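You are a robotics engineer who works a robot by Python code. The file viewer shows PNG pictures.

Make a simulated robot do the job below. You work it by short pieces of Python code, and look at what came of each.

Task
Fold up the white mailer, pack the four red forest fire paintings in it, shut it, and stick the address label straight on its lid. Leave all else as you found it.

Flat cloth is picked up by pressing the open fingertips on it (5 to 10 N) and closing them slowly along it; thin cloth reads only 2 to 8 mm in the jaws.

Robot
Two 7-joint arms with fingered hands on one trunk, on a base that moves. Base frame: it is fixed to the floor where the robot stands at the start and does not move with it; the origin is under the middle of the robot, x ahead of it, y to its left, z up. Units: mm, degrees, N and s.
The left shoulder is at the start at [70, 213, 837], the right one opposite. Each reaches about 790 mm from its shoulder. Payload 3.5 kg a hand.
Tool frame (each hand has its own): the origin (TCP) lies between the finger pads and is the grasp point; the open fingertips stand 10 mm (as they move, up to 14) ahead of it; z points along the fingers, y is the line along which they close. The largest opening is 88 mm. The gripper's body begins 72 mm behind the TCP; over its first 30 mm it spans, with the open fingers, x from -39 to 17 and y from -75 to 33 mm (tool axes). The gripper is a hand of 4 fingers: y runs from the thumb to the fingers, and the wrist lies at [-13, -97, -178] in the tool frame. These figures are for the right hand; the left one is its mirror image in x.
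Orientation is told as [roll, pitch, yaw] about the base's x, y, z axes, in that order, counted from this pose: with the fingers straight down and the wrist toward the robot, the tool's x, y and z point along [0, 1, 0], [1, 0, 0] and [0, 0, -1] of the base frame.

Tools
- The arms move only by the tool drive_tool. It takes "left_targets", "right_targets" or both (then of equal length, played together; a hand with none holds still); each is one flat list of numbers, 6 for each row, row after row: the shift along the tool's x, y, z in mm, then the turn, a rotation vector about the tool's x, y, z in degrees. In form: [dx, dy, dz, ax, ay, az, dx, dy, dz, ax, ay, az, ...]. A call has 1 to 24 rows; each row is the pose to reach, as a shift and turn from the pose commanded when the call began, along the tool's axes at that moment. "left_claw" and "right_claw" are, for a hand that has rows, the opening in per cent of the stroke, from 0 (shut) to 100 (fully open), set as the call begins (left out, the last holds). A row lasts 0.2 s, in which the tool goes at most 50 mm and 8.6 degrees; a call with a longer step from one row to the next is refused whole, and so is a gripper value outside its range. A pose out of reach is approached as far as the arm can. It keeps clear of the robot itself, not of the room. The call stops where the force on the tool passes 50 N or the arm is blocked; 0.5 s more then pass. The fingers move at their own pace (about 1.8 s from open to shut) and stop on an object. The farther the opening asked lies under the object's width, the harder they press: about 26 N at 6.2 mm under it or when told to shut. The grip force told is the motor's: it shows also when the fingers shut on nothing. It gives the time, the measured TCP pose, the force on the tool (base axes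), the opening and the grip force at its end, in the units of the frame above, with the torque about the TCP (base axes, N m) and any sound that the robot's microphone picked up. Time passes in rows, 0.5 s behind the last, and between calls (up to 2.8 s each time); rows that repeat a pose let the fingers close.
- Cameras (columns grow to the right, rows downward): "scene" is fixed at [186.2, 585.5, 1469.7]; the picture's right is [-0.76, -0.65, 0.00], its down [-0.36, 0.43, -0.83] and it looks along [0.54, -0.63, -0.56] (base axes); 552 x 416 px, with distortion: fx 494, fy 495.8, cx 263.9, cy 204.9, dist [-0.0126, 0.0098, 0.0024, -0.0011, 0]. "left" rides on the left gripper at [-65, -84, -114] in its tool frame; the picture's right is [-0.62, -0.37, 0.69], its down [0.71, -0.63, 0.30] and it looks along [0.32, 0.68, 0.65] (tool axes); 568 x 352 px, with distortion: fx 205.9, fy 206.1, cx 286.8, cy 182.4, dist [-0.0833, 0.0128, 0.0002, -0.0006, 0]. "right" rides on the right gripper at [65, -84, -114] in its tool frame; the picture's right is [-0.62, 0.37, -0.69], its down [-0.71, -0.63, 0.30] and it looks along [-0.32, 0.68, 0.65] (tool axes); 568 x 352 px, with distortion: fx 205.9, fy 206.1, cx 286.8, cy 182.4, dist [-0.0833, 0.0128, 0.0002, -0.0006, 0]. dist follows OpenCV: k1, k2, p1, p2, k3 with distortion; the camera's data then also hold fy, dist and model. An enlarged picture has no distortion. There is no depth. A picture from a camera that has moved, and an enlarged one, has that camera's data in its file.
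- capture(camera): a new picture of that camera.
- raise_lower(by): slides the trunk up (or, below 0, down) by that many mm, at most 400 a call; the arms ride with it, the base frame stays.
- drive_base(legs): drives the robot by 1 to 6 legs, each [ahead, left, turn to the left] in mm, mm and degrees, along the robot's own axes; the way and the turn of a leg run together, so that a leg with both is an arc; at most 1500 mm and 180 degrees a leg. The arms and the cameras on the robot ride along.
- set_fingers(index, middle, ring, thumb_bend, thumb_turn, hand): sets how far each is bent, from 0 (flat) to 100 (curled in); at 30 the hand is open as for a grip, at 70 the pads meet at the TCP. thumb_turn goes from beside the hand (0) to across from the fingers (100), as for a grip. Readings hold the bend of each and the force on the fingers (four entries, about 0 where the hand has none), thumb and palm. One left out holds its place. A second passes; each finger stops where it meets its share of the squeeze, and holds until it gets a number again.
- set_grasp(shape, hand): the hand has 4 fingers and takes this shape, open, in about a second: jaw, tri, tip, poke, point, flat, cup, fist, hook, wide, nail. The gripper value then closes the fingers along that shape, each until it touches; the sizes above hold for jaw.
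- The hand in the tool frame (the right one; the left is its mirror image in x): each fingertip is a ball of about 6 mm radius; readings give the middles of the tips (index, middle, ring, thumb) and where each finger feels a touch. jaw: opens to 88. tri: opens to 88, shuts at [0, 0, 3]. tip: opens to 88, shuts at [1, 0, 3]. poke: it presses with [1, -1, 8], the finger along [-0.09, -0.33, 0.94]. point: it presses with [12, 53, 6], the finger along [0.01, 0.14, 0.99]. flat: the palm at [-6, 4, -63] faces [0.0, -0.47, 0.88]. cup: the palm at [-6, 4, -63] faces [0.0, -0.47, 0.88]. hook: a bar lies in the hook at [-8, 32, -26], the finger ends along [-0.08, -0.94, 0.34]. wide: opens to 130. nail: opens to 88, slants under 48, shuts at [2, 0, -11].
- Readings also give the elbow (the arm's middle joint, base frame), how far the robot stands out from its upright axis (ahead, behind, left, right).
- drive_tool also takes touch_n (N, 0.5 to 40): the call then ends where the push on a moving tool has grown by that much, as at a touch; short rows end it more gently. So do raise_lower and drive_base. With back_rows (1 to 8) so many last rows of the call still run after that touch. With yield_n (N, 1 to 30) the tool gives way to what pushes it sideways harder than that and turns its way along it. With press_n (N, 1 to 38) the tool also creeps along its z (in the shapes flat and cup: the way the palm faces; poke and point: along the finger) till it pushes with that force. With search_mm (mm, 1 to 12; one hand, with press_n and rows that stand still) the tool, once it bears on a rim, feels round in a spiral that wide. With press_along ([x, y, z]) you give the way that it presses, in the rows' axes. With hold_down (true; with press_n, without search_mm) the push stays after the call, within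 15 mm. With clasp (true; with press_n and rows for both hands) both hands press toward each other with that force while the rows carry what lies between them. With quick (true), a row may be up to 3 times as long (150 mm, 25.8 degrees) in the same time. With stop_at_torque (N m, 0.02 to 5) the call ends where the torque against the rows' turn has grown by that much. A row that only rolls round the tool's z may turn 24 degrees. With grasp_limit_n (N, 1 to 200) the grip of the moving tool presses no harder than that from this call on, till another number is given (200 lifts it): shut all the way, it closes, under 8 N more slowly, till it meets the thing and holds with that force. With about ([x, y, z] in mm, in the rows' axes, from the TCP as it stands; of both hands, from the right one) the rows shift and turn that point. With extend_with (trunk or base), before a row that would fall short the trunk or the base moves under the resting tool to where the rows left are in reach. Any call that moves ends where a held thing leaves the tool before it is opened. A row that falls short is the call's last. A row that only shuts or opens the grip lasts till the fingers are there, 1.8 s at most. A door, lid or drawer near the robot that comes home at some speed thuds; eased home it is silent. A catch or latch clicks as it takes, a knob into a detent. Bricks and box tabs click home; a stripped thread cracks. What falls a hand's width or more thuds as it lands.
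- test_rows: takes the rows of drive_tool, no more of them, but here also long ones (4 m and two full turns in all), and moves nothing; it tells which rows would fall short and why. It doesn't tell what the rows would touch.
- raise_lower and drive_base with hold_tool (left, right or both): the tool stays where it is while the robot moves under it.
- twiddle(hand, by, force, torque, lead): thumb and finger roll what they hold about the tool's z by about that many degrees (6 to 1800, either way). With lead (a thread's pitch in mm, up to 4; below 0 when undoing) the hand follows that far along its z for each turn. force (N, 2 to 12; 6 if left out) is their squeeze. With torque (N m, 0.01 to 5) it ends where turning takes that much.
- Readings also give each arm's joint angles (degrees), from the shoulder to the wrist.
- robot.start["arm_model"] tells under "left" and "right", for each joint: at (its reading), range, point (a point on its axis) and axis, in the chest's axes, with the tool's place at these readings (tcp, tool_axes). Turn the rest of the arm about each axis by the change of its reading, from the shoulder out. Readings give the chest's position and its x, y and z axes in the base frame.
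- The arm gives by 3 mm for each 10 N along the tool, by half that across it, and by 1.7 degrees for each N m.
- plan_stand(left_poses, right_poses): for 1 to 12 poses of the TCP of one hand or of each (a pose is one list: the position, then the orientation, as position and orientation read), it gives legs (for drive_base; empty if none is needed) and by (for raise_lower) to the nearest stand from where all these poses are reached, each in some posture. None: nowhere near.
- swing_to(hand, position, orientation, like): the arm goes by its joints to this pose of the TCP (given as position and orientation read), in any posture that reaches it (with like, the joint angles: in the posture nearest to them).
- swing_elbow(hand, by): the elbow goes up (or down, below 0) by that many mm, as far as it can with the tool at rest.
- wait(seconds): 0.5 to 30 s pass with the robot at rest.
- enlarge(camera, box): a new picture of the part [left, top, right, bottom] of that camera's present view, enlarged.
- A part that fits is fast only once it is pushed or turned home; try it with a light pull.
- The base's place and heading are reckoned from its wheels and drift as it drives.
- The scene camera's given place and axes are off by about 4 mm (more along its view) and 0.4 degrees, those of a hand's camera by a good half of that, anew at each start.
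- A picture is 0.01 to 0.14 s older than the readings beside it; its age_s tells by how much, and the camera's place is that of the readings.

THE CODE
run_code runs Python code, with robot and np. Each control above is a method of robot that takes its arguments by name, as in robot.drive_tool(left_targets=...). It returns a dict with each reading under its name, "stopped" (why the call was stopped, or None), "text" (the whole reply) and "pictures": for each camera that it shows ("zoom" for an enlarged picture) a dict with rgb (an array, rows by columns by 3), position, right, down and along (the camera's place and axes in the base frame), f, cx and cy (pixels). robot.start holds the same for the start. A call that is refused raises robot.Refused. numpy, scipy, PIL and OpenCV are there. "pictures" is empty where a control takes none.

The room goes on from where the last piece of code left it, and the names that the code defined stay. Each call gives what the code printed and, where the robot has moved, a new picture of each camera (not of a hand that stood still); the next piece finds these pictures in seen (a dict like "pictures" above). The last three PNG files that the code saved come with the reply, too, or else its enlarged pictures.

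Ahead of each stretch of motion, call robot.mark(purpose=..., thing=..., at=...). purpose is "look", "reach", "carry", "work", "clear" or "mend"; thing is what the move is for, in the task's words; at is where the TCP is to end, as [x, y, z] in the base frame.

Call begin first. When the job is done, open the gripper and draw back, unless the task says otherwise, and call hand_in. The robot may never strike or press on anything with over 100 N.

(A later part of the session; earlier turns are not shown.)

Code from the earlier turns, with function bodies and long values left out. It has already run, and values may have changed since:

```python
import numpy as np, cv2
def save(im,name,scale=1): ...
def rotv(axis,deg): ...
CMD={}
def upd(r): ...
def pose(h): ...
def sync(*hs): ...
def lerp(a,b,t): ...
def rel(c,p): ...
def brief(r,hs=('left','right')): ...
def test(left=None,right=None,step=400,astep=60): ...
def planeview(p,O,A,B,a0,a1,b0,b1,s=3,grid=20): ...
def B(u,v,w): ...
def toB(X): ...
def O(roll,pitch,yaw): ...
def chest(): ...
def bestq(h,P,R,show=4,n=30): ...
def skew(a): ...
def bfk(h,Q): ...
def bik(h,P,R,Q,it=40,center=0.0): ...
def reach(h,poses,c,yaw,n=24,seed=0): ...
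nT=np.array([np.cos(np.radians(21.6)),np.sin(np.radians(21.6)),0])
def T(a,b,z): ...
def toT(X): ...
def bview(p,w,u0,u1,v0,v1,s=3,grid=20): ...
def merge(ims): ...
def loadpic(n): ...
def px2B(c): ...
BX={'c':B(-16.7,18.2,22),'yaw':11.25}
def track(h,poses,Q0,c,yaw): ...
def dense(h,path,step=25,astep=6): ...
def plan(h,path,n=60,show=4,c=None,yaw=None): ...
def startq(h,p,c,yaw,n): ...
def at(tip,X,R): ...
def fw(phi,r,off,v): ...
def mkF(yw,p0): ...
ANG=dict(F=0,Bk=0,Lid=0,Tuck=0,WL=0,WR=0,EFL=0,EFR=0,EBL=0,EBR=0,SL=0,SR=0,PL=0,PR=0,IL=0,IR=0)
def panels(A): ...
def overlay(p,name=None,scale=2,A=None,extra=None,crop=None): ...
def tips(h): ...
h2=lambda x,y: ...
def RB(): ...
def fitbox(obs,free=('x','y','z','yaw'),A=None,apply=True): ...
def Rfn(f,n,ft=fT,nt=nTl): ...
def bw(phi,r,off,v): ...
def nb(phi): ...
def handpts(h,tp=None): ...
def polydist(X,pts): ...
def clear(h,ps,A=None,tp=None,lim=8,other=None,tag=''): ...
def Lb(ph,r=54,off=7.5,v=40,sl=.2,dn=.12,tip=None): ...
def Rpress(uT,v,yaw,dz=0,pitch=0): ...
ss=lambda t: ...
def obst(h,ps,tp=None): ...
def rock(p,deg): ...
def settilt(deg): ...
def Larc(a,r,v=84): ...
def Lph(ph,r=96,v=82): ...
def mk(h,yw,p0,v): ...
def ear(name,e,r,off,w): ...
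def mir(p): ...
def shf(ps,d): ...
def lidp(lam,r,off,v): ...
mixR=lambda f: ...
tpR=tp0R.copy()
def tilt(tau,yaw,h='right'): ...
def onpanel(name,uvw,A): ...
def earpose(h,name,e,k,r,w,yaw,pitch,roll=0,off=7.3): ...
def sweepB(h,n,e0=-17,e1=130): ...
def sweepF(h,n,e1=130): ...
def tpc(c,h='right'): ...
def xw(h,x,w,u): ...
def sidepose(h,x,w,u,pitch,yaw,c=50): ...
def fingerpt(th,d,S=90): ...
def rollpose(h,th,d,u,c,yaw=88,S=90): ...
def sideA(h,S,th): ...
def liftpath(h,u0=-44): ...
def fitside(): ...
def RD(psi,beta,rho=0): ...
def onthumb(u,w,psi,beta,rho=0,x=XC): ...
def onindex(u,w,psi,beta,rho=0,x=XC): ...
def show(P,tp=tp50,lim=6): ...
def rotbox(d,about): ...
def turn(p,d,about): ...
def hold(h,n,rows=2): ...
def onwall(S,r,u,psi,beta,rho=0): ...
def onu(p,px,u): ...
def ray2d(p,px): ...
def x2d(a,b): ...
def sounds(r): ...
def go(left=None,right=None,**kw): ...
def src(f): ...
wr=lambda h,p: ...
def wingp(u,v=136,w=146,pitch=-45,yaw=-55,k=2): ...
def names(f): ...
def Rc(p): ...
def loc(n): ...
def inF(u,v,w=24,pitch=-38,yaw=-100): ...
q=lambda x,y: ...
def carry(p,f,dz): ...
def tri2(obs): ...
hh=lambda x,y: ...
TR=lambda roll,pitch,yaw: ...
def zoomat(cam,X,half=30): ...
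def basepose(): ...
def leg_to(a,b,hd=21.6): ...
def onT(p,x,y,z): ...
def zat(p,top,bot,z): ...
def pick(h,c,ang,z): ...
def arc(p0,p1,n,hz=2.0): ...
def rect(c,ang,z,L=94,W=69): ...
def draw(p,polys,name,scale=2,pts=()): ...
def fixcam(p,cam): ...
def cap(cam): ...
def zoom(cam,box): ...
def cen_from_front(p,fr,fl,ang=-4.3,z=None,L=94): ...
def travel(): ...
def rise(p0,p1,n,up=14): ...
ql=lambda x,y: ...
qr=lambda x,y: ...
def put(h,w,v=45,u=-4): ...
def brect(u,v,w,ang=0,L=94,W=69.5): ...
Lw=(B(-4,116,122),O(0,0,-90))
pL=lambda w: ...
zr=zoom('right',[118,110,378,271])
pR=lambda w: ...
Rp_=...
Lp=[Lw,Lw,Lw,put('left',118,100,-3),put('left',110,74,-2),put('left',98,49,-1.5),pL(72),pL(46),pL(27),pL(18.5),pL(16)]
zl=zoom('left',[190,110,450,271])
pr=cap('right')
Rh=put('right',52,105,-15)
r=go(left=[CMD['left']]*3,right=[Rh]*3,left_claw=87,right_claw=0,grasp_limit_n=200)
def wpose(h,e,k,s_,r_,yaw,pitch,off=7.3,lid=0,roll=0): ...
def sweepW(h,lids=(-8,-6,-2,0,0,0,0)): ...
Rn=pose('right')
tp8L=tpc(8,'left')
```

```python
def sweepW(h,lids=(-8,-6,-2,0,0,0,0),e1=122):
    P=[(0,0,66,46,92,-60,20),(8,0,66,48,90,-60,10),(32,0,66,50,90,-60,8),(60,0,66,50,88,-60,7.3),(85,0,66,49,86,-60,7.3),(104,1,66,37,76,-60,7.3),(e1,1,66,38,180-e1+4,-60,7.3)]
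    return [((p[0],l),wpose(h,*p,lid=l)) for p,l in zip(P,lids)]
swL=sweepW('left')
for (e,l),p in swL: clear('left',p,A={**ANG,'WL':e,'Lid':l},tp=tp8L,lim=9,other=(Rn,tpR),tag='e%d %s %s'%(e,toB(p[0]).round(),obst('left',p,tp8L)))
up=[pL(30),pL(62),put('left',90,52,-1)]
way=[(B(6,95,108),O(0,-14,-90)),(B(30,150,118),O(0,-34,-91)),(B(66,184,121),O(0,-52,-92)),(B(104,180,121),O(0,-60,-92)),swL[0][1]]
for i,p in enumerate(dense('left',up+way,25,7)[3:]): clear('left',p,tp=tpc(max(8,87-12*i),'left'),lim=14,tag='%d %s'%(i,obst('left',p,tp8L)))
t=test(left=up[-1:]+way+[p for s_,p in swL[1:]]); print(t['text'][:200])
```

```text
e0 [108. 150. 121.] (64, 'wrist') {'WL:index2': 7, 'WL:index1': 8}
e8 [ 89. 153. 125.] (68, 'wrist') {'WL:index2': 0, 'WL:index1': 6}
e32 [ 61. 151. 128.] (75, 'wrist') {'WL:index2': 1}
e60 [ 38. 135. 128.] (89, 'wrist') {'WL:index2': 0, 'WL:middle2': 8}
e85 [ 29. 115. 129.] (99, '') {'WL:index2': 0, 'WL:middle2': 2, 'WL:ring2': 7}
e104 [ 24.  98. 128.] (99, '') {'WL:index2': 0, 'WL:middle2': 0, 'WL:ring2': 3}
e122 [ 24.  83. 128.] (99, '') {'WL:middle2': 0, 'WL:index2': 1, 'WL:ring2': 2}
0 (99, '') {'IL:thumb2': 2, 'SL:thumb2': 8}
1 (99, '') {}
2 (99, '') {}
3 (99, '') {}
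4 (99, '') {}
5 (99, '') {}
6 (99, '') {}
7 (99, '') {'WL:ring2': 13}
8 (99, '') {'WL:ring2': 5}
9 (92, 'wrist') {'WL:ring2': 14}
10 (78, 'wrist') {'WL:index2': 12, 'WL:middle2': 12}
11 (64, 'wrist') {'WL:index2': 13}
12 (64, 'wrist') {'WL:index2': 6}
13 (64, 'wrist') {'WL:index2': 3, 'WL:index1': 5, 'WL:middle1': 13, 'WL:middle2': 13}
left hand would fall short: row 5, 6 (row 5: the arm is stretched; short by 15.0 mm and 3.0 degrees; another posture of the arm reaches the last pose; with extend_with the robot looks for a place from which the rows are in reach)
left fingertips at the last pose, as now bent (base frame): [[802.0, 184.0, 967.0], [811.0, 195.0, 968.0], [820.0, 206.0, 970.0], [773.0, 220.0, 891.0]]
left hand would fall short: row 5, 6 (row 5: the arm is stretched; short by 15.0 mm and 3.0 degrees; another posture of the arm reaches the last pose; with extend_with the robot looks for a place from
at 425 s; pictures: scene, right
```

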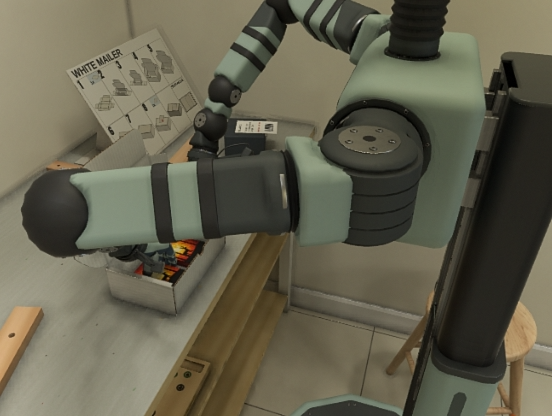

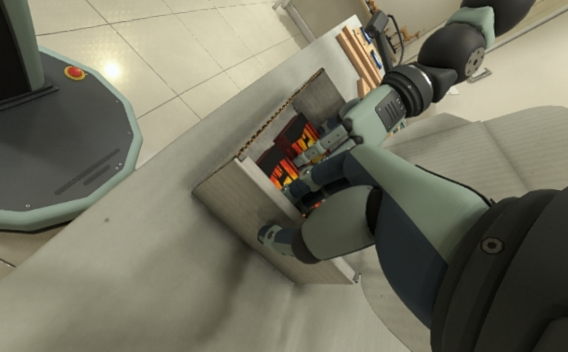

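```python
def lidA(lam): return 180-ANG['Bk']-lam          # crease angle for lid elevation lam
def vrot(a): return rotv(RB()[:,1],a)
def closepose(h,lam,e,s_=92,r_=36,c=55,lag=0,d=24,gap=0):
    sg=1 if h=='right' else -1; n='WR' if h=='right' else 'WL'; D=2*(6.3+.44*c)+1.3
    A={**ANG,n:e,'Lid':lidA(lam)}
    X=onpanel(n,(135.5+s_,-sg*(96.8+r_),-1.3-6.3-gap),A)
    dz=r_*np.sin(np.radians(e))+7.6-(7.6+gap)*np.cos(np.radians(e))+gap*0; pitch=-np.degrees(np.arcsin(min(1,dz/D)))
    return at(tpc(c,h)[3],X,vrot(lam-lag)@O(0,pitch,sg*90))
def tuckpose(h,lam,tau,lead,r_=34,v=35):
    X=onpanel('Tuck',(265+r_,v if h=='left' else -v,0),{**ANG,'Lid':lidA(lam),'Tuck':tau})
    return at(np.array([0,0,2.5]),X,O(0,(lam-90)-tau-lead,0))
tk=[(102,0,0),(102,0,25),(102,40,28),(102,80,5),(102,120,-15)]
allL=[('wing0',swL[0][1]),('wing122',swL[-1][1])]+[('tuck%d'%t_,tuckpose('left',l,t_,ld)) for l,t_,ld in tk]+[('cl%d'%l,closepose('left',l,90)) for l in(95,75,55,32)]+[('back',(B(80,60,35),O(0,-50,-100)))]
c_,Rch=chest(); print(toT(c_))
for dz,da in((0,0),(-70,0),(0,45),(-50,40)):
    cc=c_+[0,0,dz]+nT*da; shL=cc+Rch@[68,213.5,0]
    print(dz,da,[(n,int(np.linalg.norm(wr('left',p)-shL))) for n,p in allL])
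print(reach('left',[p for n,p in allL[:2]],c_,21.2))
```

```text
[ 335.1040545  -167.95437671 1207.2       ]
0 0 [('wing0', 603), ('wing122', 430), ('tuck0', 460), ('tuck0', 388), ('tuck40', 345), ('tuck80', 379), ('tuck120', 457), ('cl95', 577), ('cl75', 546), ('cl55', 517), ('cl32', 492), ('back', 612)]
-70 0 [('wing0', 574), ('wing122', 390), ('tuck0', 468), ('tuck0', 390), ('tuck40', 318), ('tuck80', 340), ('tuck120', 409), ('cl95', 549), ('cl75', 518), ('cl55', 487), ('cl32', 460), ('back', 577)]
0 45 [('wing0', 564), ('wing122', 396), ('tuck0', 419), ('tuck0', 348), ('tuck40', 313), ('tuck80', 353), ('tuck120', 432), ('cl95', 537), ('cl75', 506), ('cl55', 478), ('cl32', 455), ('back', 574)]
-50 40 [('wing0', 546), ('wing122', 368), ('tuck0', 429), ('tuck0', 353), ('tuck40', 295), ('tuck80', 324), ('tuck120', 398), ('cl95', 519), ('cl75', 488), ('cl55', 459), ('cl32', 433), ('back', 552)]
(array([-9.        , 46.85220544]), array([[ 6.25406946e+01,  1.16242625e-01, -8.62226485e+01,
         2.30000000e+01,  5.15493287e-02,  1.14000000e+02,
         6.31907762e+01],
       [ 4.29651128e+01,  5.38198432e+01,  9.49960922e+01,
         9.71477946e+01, -2.23525037e+01, -3.10885093e+01,
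        -1.20473174e+02]]), array([[[ 384.05790117,  128.03914058, 1207.4       ],
        [ 359.73242745,  190.89633139, 1207.33006419],
        [ 432.9778725 ,  219.52086945, 1166.75925448],
        [ 592.63774066,  312.75390782, 1070.29974455],
        [ 747.41851941,  437.3738412 ,  967.95995398],
        [ 791.44568149,  484.80415634,  935.77324547],
        [ 812.13283886,  433.95303584,  939.45224867]],

       [[ 384.05790117,  128.03914058, 1207.4       ],
        [ 359.72465471,  190.89330254, 1207.31373936],
        [ 367.18294947,  270.3965799 , 1169.18431859],
        [ 407.28699812,  446.40939513, 1064.78477761],
        [ 582.70963055,  374.29719898,  946.51651814],
        [ 650.9408476 ,  353.23748195,  935.33620785],
        [ 690.26003243,  315.32920769,  941.99161524]]]))
at 425 s; pictures: none, as the robot has not moved
```

```python
robot.mark(purpose='clear',thing='red forest fire painting (fourth)',at=[float(x) for x in up[-1][0]])
r=go(left=up+[way[0]],quiet=True); print(r['right_width'],r['right_finger forces'],r['right_contact_force'])
robot.mark(purpose='reach',thing='white mailer (left lid wing)',at=[float(x) for x in swL[0][1][0]])
r=robot.raise_lower(by=-100,hold_tool='both'); upd(r); sync('left'); sync('right'); brief(r); print(toB(pose('left')[0]),toB(pose('right')[0]),toT(chest()[0]))
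way=[(B(26,150,118),O(0,-34,-91)),(B(60,188,121),O(0,-52,-92)),(B(106,182,121),O(0,-60,-92)),(B(112,165,121),O(0,-60,-92)),swL[0][1]]
t=test(left=way+[p for s_,p in swL[1:]]); print(t['text'][:200])
pl=cap('left'); overlay(pl,'l.png',scale=3,crop=(130,30,470,352)); pr=cap('right'); overlay(pr,'r.png',scale=2)
```

```text
3.4 [14.3, 6.7, 3.3, 0.0, 23.9, 0.1] [0.2, 1.2, -1.1]
t 428.4 stopped: None
  left [766.6, 210.6, 912.5] [0.0, -13.9, -72.1] F [0.7, -0.2, -0.8] T [-0.02, 0.0, 0.01] w 75.8 ff [0.0, 0.1, 0.0, 0.0, 0.0, 0.0] q [108.1, 47.4, 64.2, 103.2, 27.4, -35.4, -109.6]
  right [809.6, 12.2, 854.2] [0.1, -0.1, 108.0] F [0.2, 0.5, 0.3] T [0.01, 0.0, -0.01] w 2.5 ff [14.8, 6.3, 3.1, 0.0, 24.1, 0.0] q [122.3, 40.0, 37.8, 113.8, 16.3, -21.1, -100.2]
  > right_touch: [[5.2, 2.9, 3.3], [-8.8, 1.8, 3.1], [-21.6, 0.6, 0.4], [-0.4, -7.1, 1.7]]
[  6.28912086  96.22239253 109.70001   ] [ -14.28178922 -105.73898412   51.40001   ] [ 335.73365228 -167.45078299 1105.9       ]
every row is in reach
left fingertips at the last pose, as now bent (base frame): [[802.0, 183.0, 966.0], [811.0, 194.0, 967.0], [819.0, 206.0, 969.0], [772.0, 219.0, 890.0]]
every row is in reach
left fingertips at the last pose, as now bent (base frame): [[802.0, 183.0, 966.0], [811.0, 194.0, 967.0], [819.0, 206.0, 969.0], [772.0, 219.0, 890.0]]
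at 428 s; pictures: scene, right, left, l.png, r.png
```

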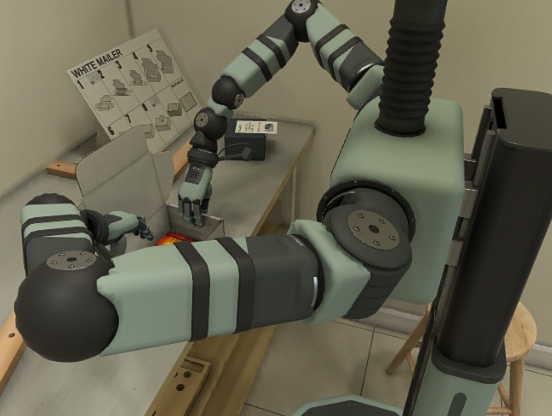

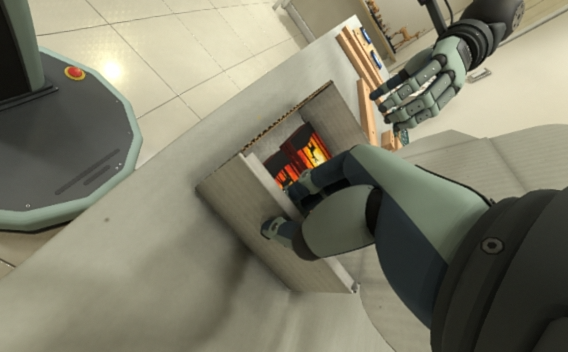

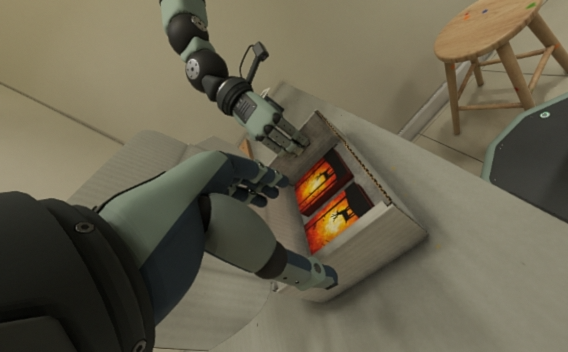

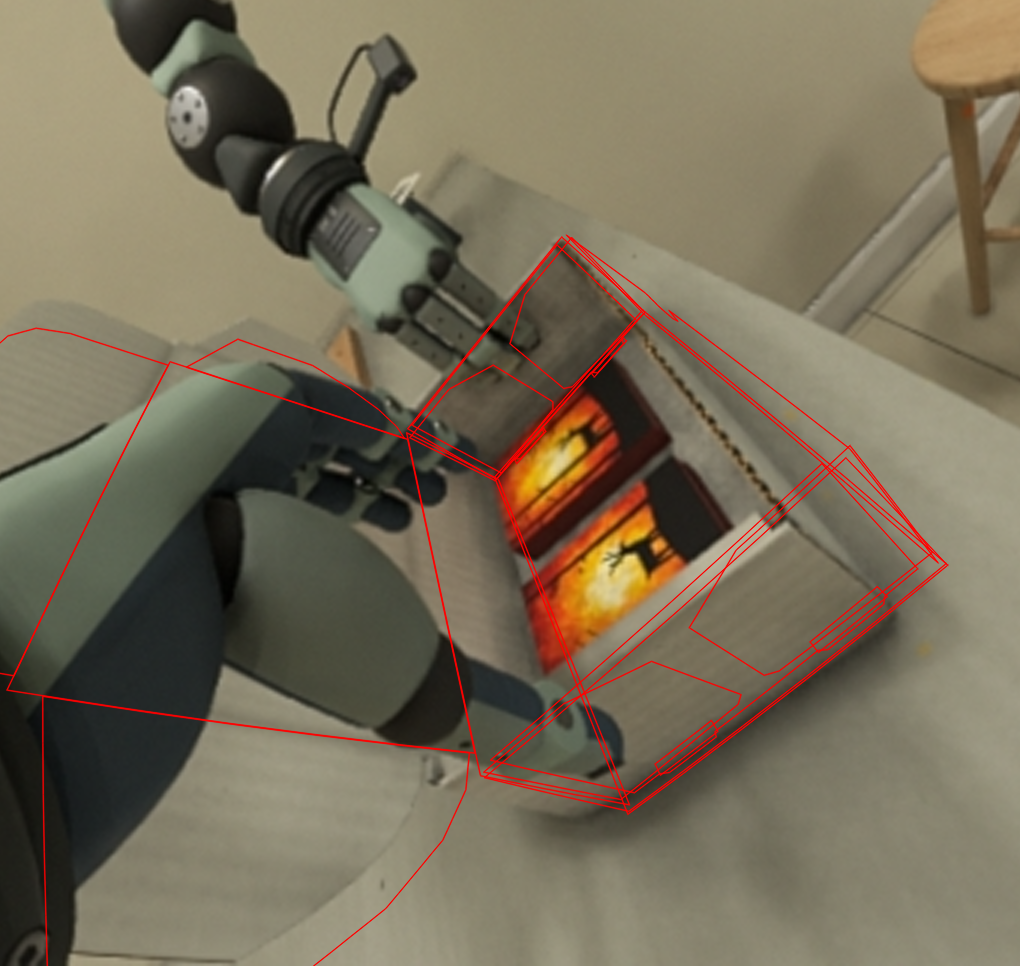

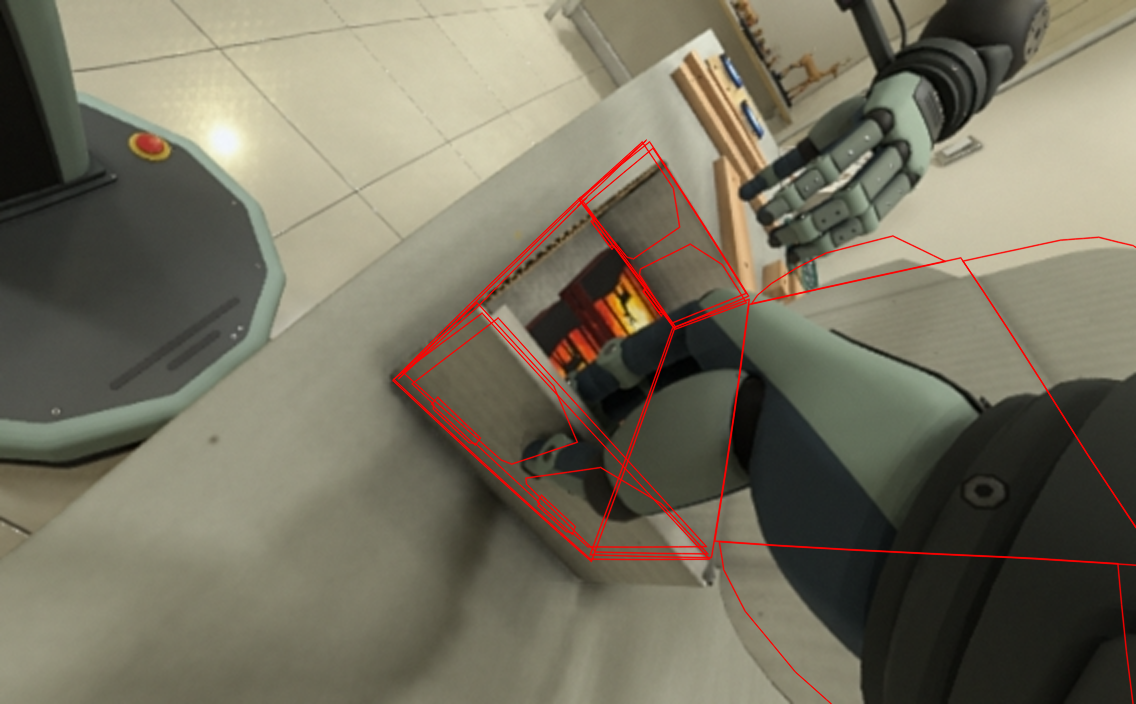

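```python
robot.mark(purpose='work',thing='white mailer (hold it by the right wall)',at=[float(x) for x in pose('right')[0]])
r=hold('right',16,4); brief(r,('right',)); print(toB(pose('right')[0]))
pl=cap('left'); pr=cap('right')
save(pl['rgb'][30:352,130:470],'l.png',3); save(pr['rgb'][30:352,150:490],'r.png',3)
```

```text
t 429.4 stopped: None
  right [808.9, 14.1, 852.7] [-0.3, -0.2, 108.1] F [-0.8, -3.4, 17.1] T [-0.08, -0.01, 0.07] w 2.9 ff [15.1, 7.6, 3.0, 0.1, 29.7, 0.1] q [121.6, 39.6, 37.7, 113.3, 15.7, -20.8, -100.5]
  > left_mean force: [0.0, -0.05, 0.29]
  > right_mean force: [-0.25, -3.33, 12.74]
  > right_touch: [[5.1, 3.0, 3.1], [-7.9, 2.4, 1.3], [-22.3, 1.0, -0.1], [1.6, -7.0, 2.2]]
  > right joints allow a turn about the tool's z of: [290.0, -110.0]
[ -14.35881996 -103.71560421   49.90001   ]
at 429 s; pictures: scene, l.png, r.png
```

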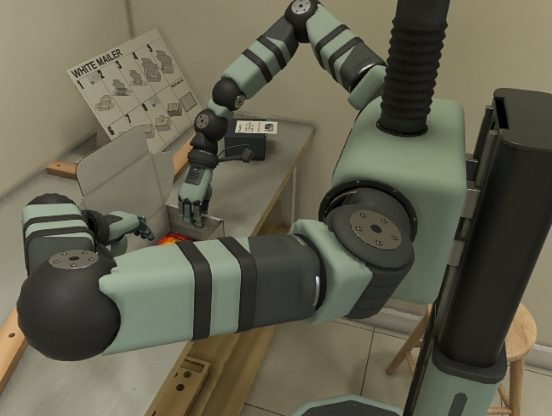

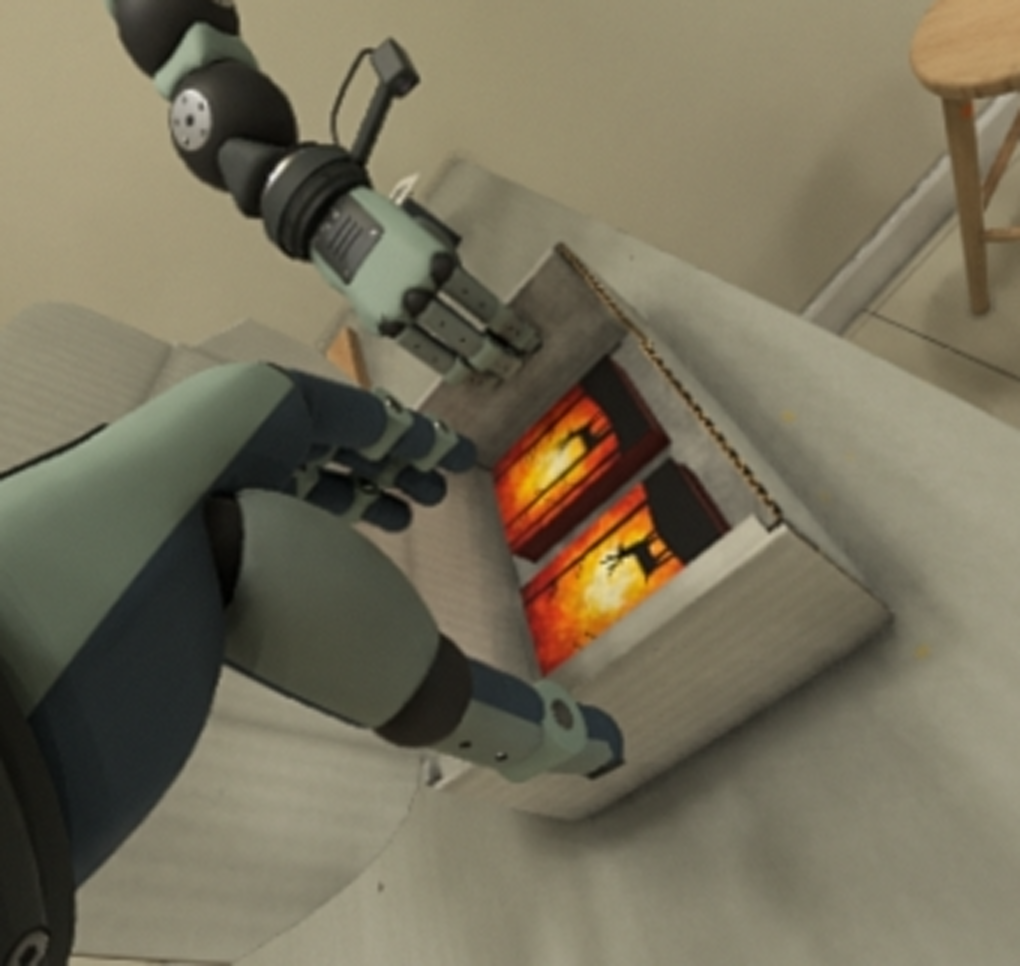

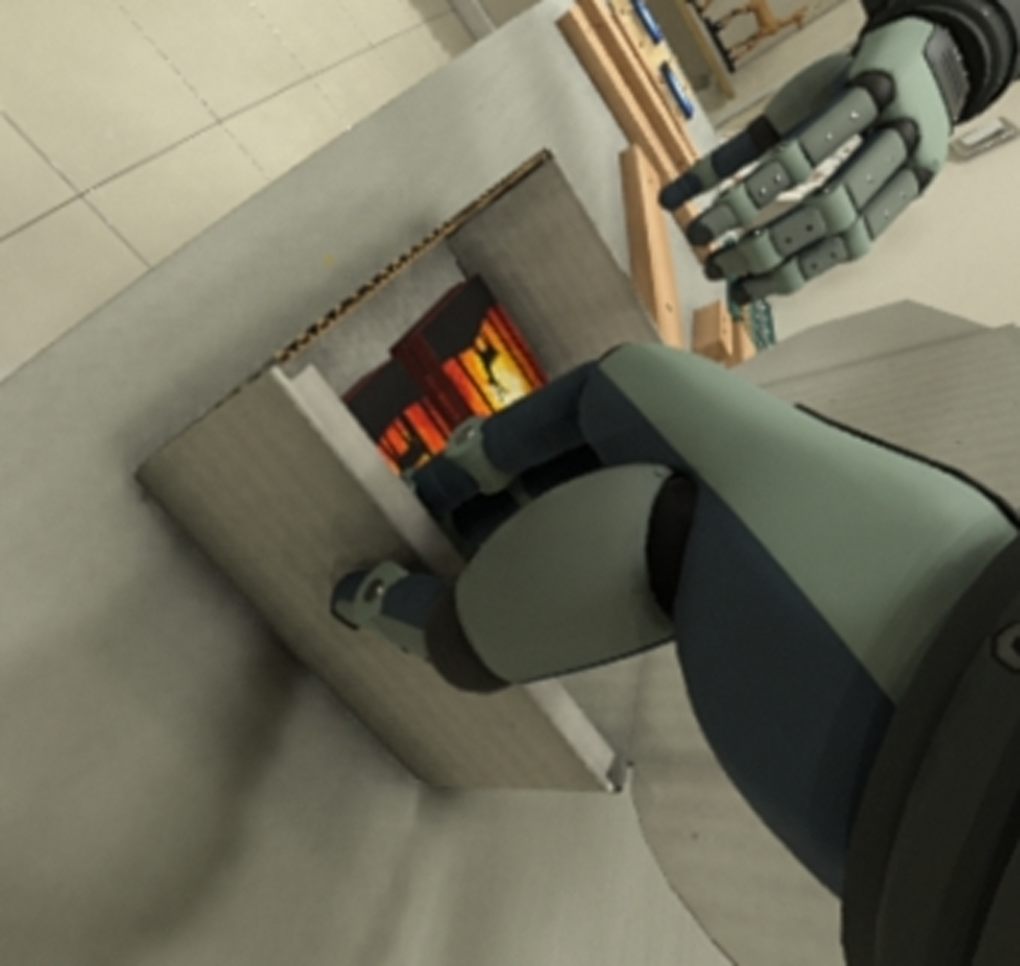

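```python
ql=lambda x,y:(130+x/3-.33,30+y/3-.33); qr=lambda x,y:(150+x/3-.33,30+y/3-.33)
obs=[(pl,'F',(-135,-104.5),ql(559,244)),(pl,'F',(-135,104.5),ql(780,514)),(pl,'SL',(-67.5,107.5,-2),ql(892,617)),(pl,'SL',(67.5,107.5,-2),ql(576,820)),(pl,'SL',(67.5,176.3,-2),ql(438,788)),
     (pl,'WL',(192,156),ql(229,963)),(pl,'WR',(238,-156),ql(249,320)),(pl,'Lid',(265,-96.8),ql(176,344)),
     (pr,'F',(-135,104.5),qr(548,152)),(pr,'F',(-135,-104.5),qr(279,360)),(pr,'SR',(-67.5,-107.5,-2),qr(137,473)),(pr,'SR',(67.5,-107.5,-2),qr(424,785)),(pr,'SR',(67.5,-176.3,-2),qr(612,792)),(pr,'WL',(238,156),qr(908,299)),(pr,'Lid',(265,96.8),qr(1010,324))]
fitbox(obs,free=('x','y','yaw','F','Lid','WL','WR'))
print(toT(BX['c']),toB(pose('right')[0]))
overlay(pl,'l.png',scale=3,crop=(130,30,470,352)); overlay(pr,'r.png',scale=3,crop=(150,30,490,352))
```

```text
{'x': 801.1, 'y': 116.6, 'yaw': 13.3, 'F': 86.8, 'Lid': -4.5, 'WL': -4.2, 'WR': -0.7} res [1.2 0.4 0.3 1.2 0.4 3.  2.3 1.  0.9 1.  1.5 1.2 0.3 1.1 1. ]
[ 787.7472974  -186.47055273  802.79999   ] [ -15.94131635 -101.56812973   49.90001   ]
at 429 s; pictures: l.png, r.png
```

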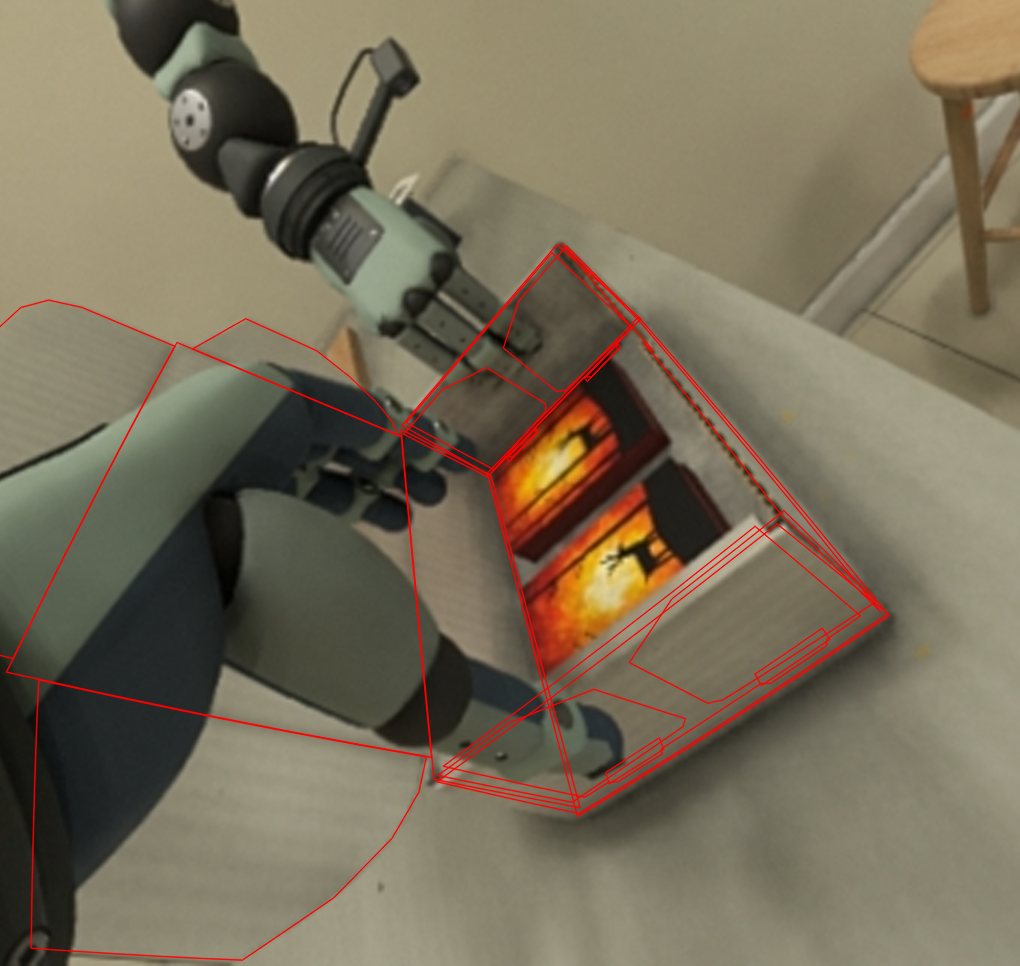

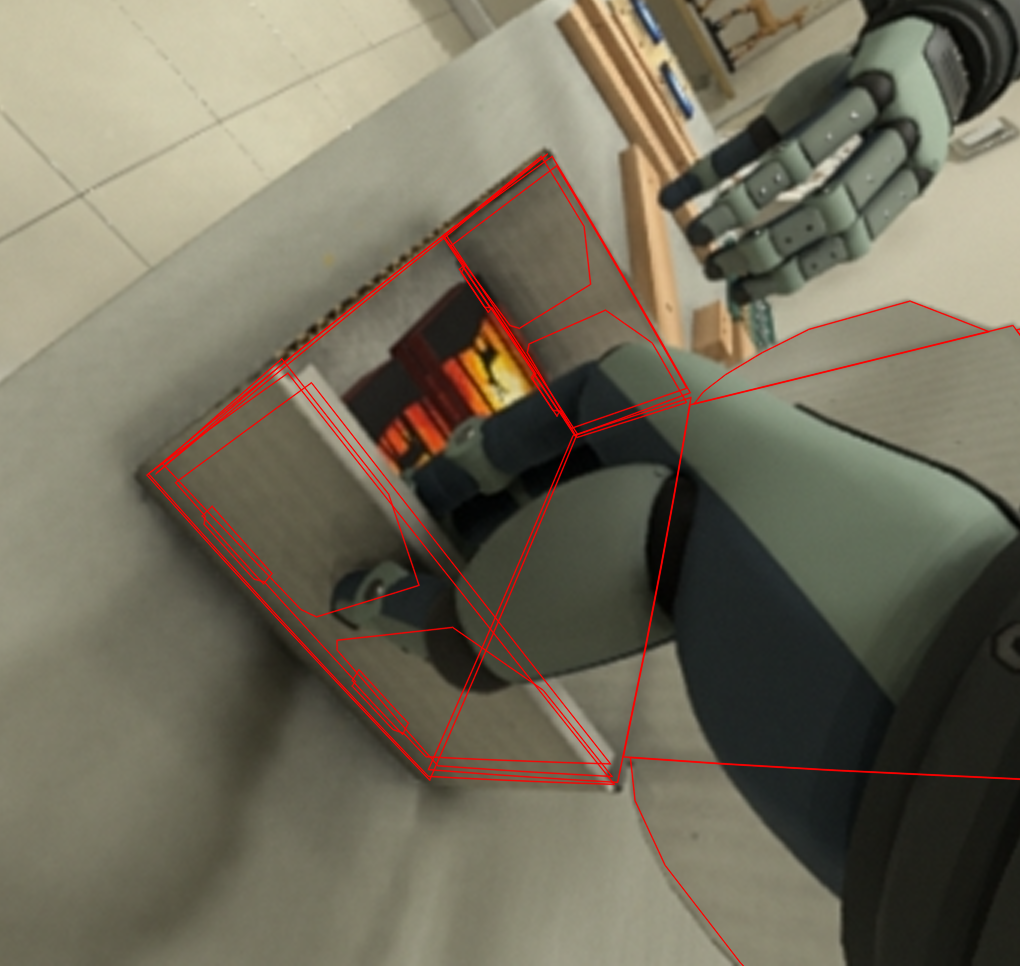

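```python
def sweepW(h,lids=(-5,-4,-1,0,0,0,0),e1=122,y0=90):
    P=[(-3,0,66,47,y0,-60,20),(6,0,66,48,y0,-60,11),(32,0,66,50,min(y0+2,90),-60,8),(60,0,66,50,86,-60,7.3),(85,0,66,49,86,-60,7.3),(104,1,66,37,76,-60,7.3),(e1,1,66,38,180-e1+4,-60,7.3)]
    return [((p[0],l),wpose(h,*p,lid=l)) for p,l in zip(P,lids)]
swL=sweepW('left',y0=84); Rn=pose('right')
for (e,l),p in swL: clear('left',p,A={**ANG,'WL':e,'Lid':l},tp=tp8L,lim=9,other=(Rn,tpR),tag='e%d %s %s'%(e,toB(p[0]).round(),obst('left',p,tp8L)))
way=[(B(18,150,118),O(0,-34,-86)),(B(48,190,121),O(0,-52,-84)),(B(100,188,121),O(0,-60,-82)),(B(112,168,121),O(0,-60,-82)),swL[0][1]]
for i,p in enumerate(dense('left',way,25,7)): clear('left',p,tp=tpc(max(8,87-11*i),'left'),lim=14,tag='%d %s'%(i,obst('left',p,tp8L)))
t=test(left=way+[p for s_,p in swL[1:]]); print(t['text'][:200])
```

```text
e-3 [106. 151. 122.] (65, 'wrist') {'WL:index2': 5, 'WL:index1': 6}
e6 [ 88. 154. 125.] (68, 'wrist') {'WL:index2': 0, 'WL:index1': 5}
e32 [ 59. 151. 127.] (71, 'wrist') {'WL:index2': 1}
e60 [ 37. 135. 128.] (79, 'wrist') {'WL:index2': 0, 'WL:middle2': 8}
e85 [ 29. 115. 129.] (87, 'wrist') {'WL:index2': 0, 'WL:middle2': 2, 'WL:ring2': 7}
e104 [ 24.  98. 128.] (99, '') {'WL:index2': 0, 'WL:middle2': 0, 'WL:ring2': 3}
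e122 [ 24.  83. 128.] (99, '') {'WL:middle2': 0, 'WL:index2': 1, 'WL:ring2': 2}
0 (99, '') {}
1 (99, '') {}
2 (99, '') {}
3 (93, 'wrist') {}
4 (83, 'wrist') {'WL:middle2': 12}
5 (73, 'wrist') {'WL:index2': 12}
6 (64, 'wrist') {}
7 (64, 'wrist') {}
8 (65, 'wrist') {'WL:index2': 4, 'WL:index1': 5}
every row is in reach
left fingertips at the last pose, as now bent (base frame): [[818.0, 182.0, 966.0], [828.0, 191.0, 967.0], [837.0, 202.0, 969.0], [791.0, 219.0, 890.0]]
every row is in reach
left fingertips at the last pose, as now bent (base frame): [[818.0, 182.0, 966.0], [828.0, 191.0, 967.0], [837.0, 202.0, 969.0], [791.0, 219.0, 890.0]]
at 429 s; pictures: scene
```

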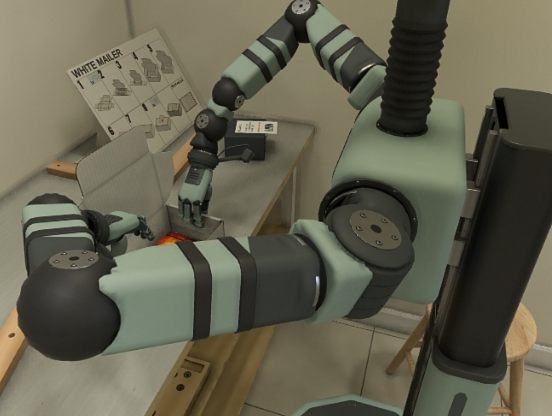

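```python
robot.mark(purpose='reach',thing='white mailer (left lid wing)',at=[float(x) for x in swL[0][1][0]])
r=go(left=dense('left',way,27,7),left_claw=8,quiet=True); print(r['left_finger forces'],r['left_width'],toB(pose('left')[0]))
if max(r['left_finger forces'])<.5 and not r['stopped']:
    robot.mark(purpose='work',thing='white mailer (fold the left lid wing in)',at=[float(x) for x in swL[-1][1][0]])
    r=go(left=dense('left',[p for s_,p in swL[1:4]],11,6))
A={**ANG,'WL':60,'Lid':0}
pl=cap('left'); overlay(pl,'l.png',scale=3,crop=(130,30,470,352),A=A); pr=cap('right'); overlay(pr,'r.png',scale=2,A=A); ps=cap('scene'); save(ps['rgb'][110:330,40:260],'s.png',4)
```

```text
[0.1, 0.1, 0.1, 0.0, 0.0, 0.0] 6.3 [104.13251925 151.51125308 121.80001   ]
  off left 3.1 0.5
t 433.9 stopped: None
  left [803.8, 258.1, 929.8] [0.3, -60.1, -72.5] F [0.2, 3.4, -0.4] T [0.02, 0.02, 0.0] w 6.6 ff [2.5, 0.1, 0.0, 0.0, 0.0, 0.0] q [66.4, 48.6, 93.4, 73.8, -9.3, -70.4, -102.3]
  > left_touch: [[-8.2, 8.1, 8.6], -, -, -]
  > right_touch: [[3.6, 2.5, 3.2], [-8.8, 2.3, 2.6], [-21.7, 1.0, 0.6], [0.7, -6.7, 2.4]]
  > left joints allow a turn about the tool's z of: [130.0, -350.0]
  > heard: click, click
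['heard: click, click']
at 434 s; pictures: scene, left, l.png, r.png, s.png
```

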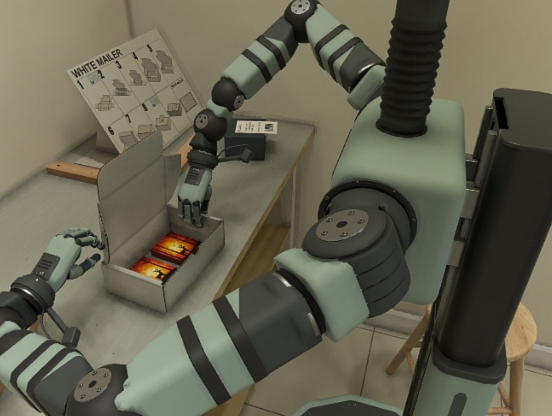

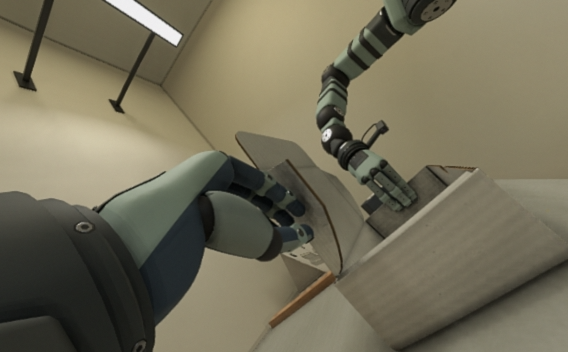

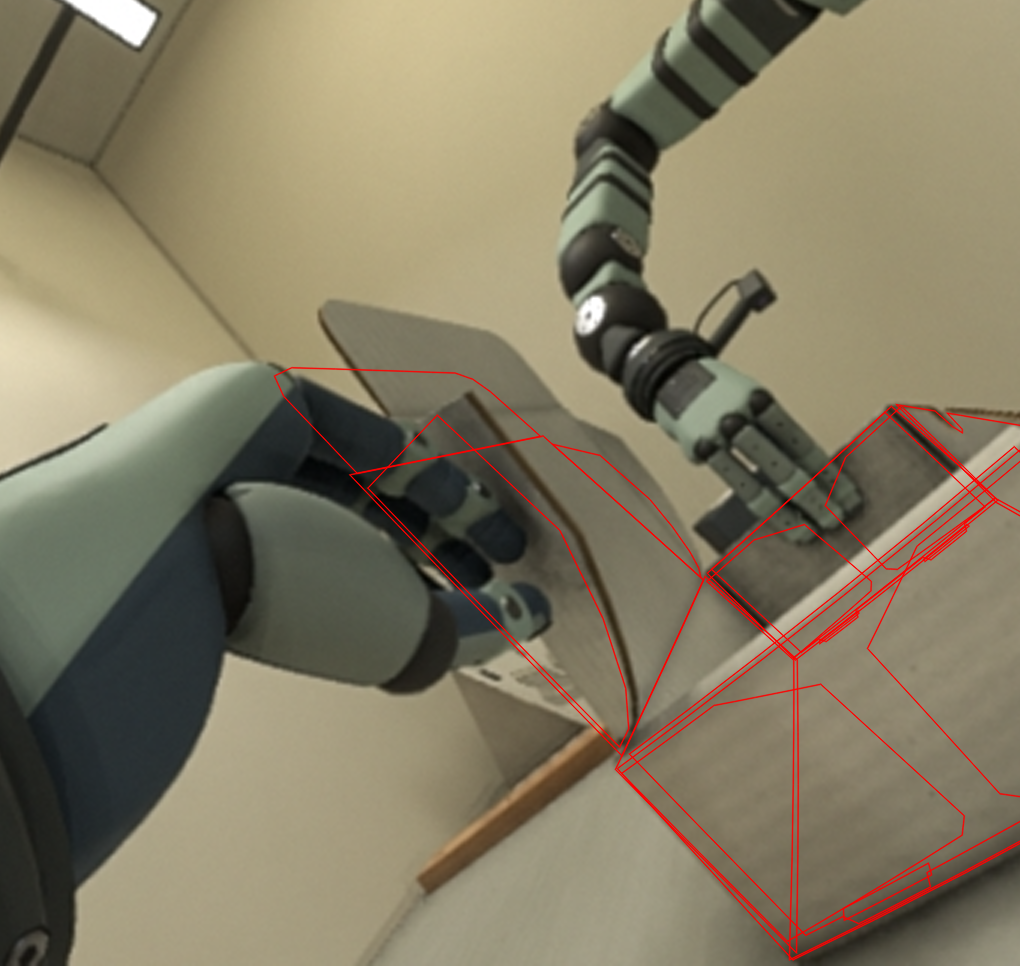

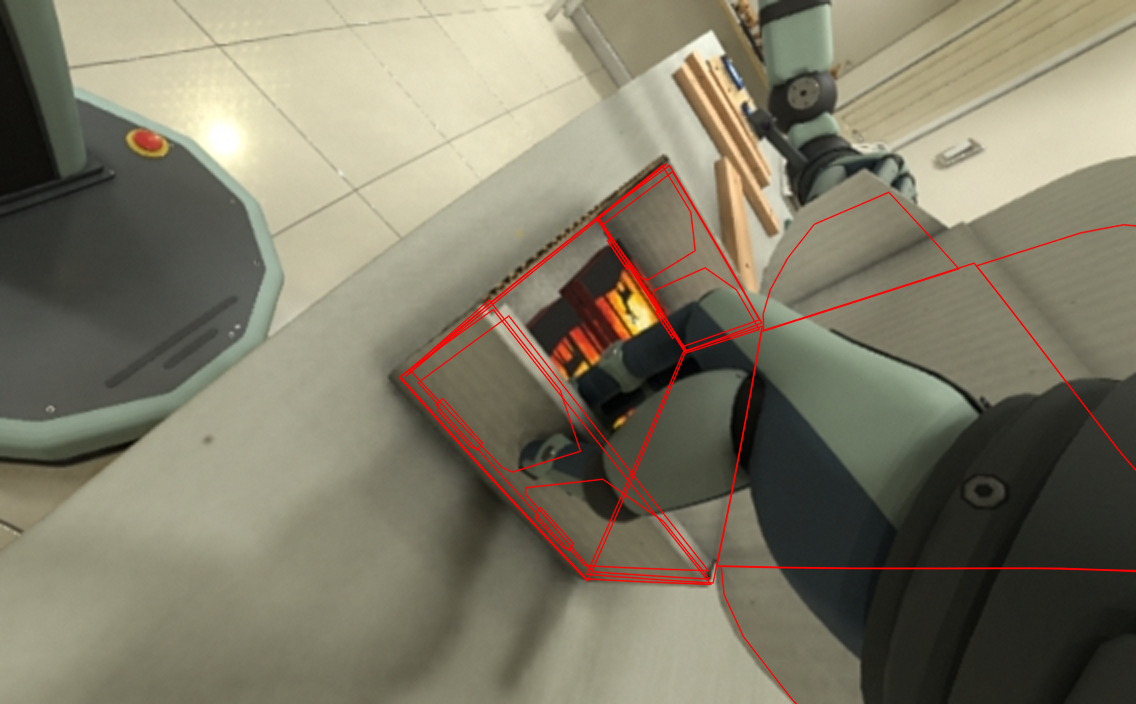

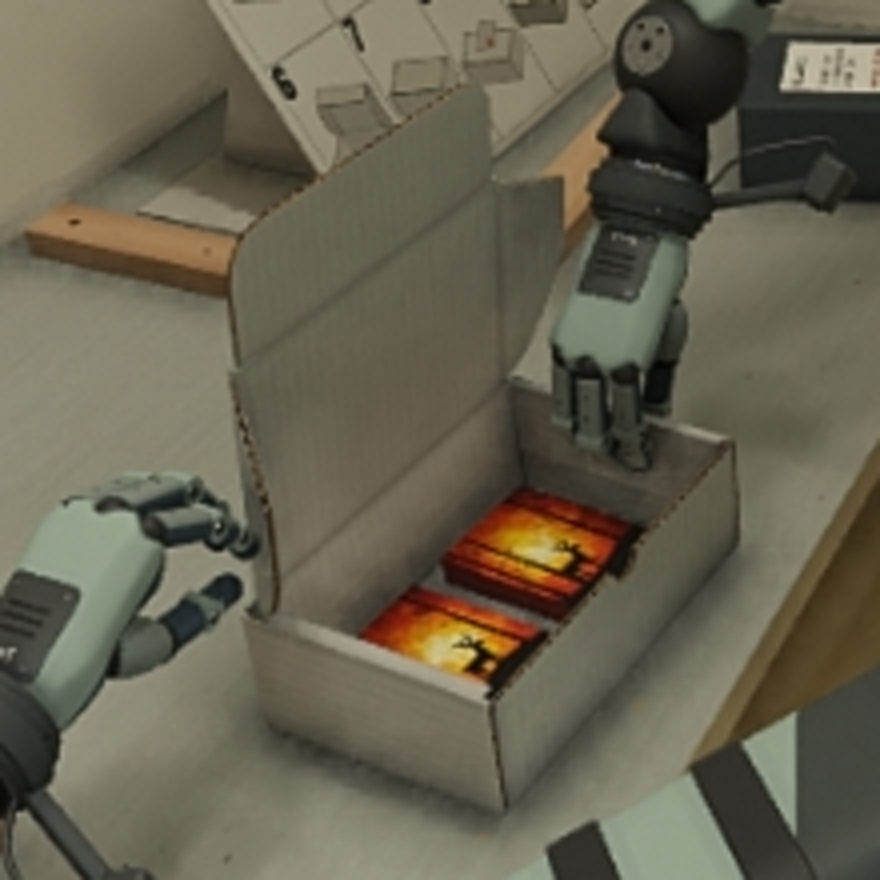

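```python
print(r['text'][-900:])
print([ (k,v) for k,v in r.items() if 'heard' in k or 'sound' in k])
za=zoomat('right',B(-25,101,15),28); save(za['rgb'],'a.png',2)
zb=zoom('scene',[150,195,230,255]); save(zb['rgb'],'b.png',2)
zc=zoom('left',[320,160,520,352]); save(zc['rgb'],'c.png',2)
```

```text
-0.1, 108.3]
right_contact_force: [-0.5, -5.0, 15.9]
right_still pressing with: 16
right_torque: [-0.04, -0.01, 0.1]
right_width: 2.9
right_gripper_force: 26.3
right_shape: jaw
right_bend: [70.0, 71.0, 71.0, 65.0, 100.0]
right_finger forces: [14.5, 7.2, 3.5, 0.0, 29.9, 0.0]
right_fingertips: [[3.7, 5.1, 3.8], [-7.2, 5.1, 1.3], [-22.5, 4.2, 0.0], [1.6, -11.2, 2.2]]
right_touch: [[3.6, 2.5, 3.2], [-8.8, 2.3, 2.6], [-21.7, 1.0, 0.6], [0.7, -6.7, 2.4]]
right_joint angles: [121.6, 39.5, 37.7, 113.3, 15.8, -20.9, -100.5]
right_elbow: [774.2, -293.7, 1214.3]
left joints allow a turn about the tool's z of: [130.0, -350.0]
trunk travel left (down, up): [-668.0, 172.0]
robot x, y, heading: [370.4, -33.2, 21.2]
stands out: [580.0, 265.0, 479.0, 463.0]
chest position: [371.1, -33.2, 1107.2]
chest axes: [[0.9325, 0.3612, -0.0018], [-0.3612, 0.9325, -0.0004], [0.0015, 0.001, 1.0]]
heard: click, click
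[('heard', 'click, click')]
at 434 s; pictures: a.png, b.png, c.png
```

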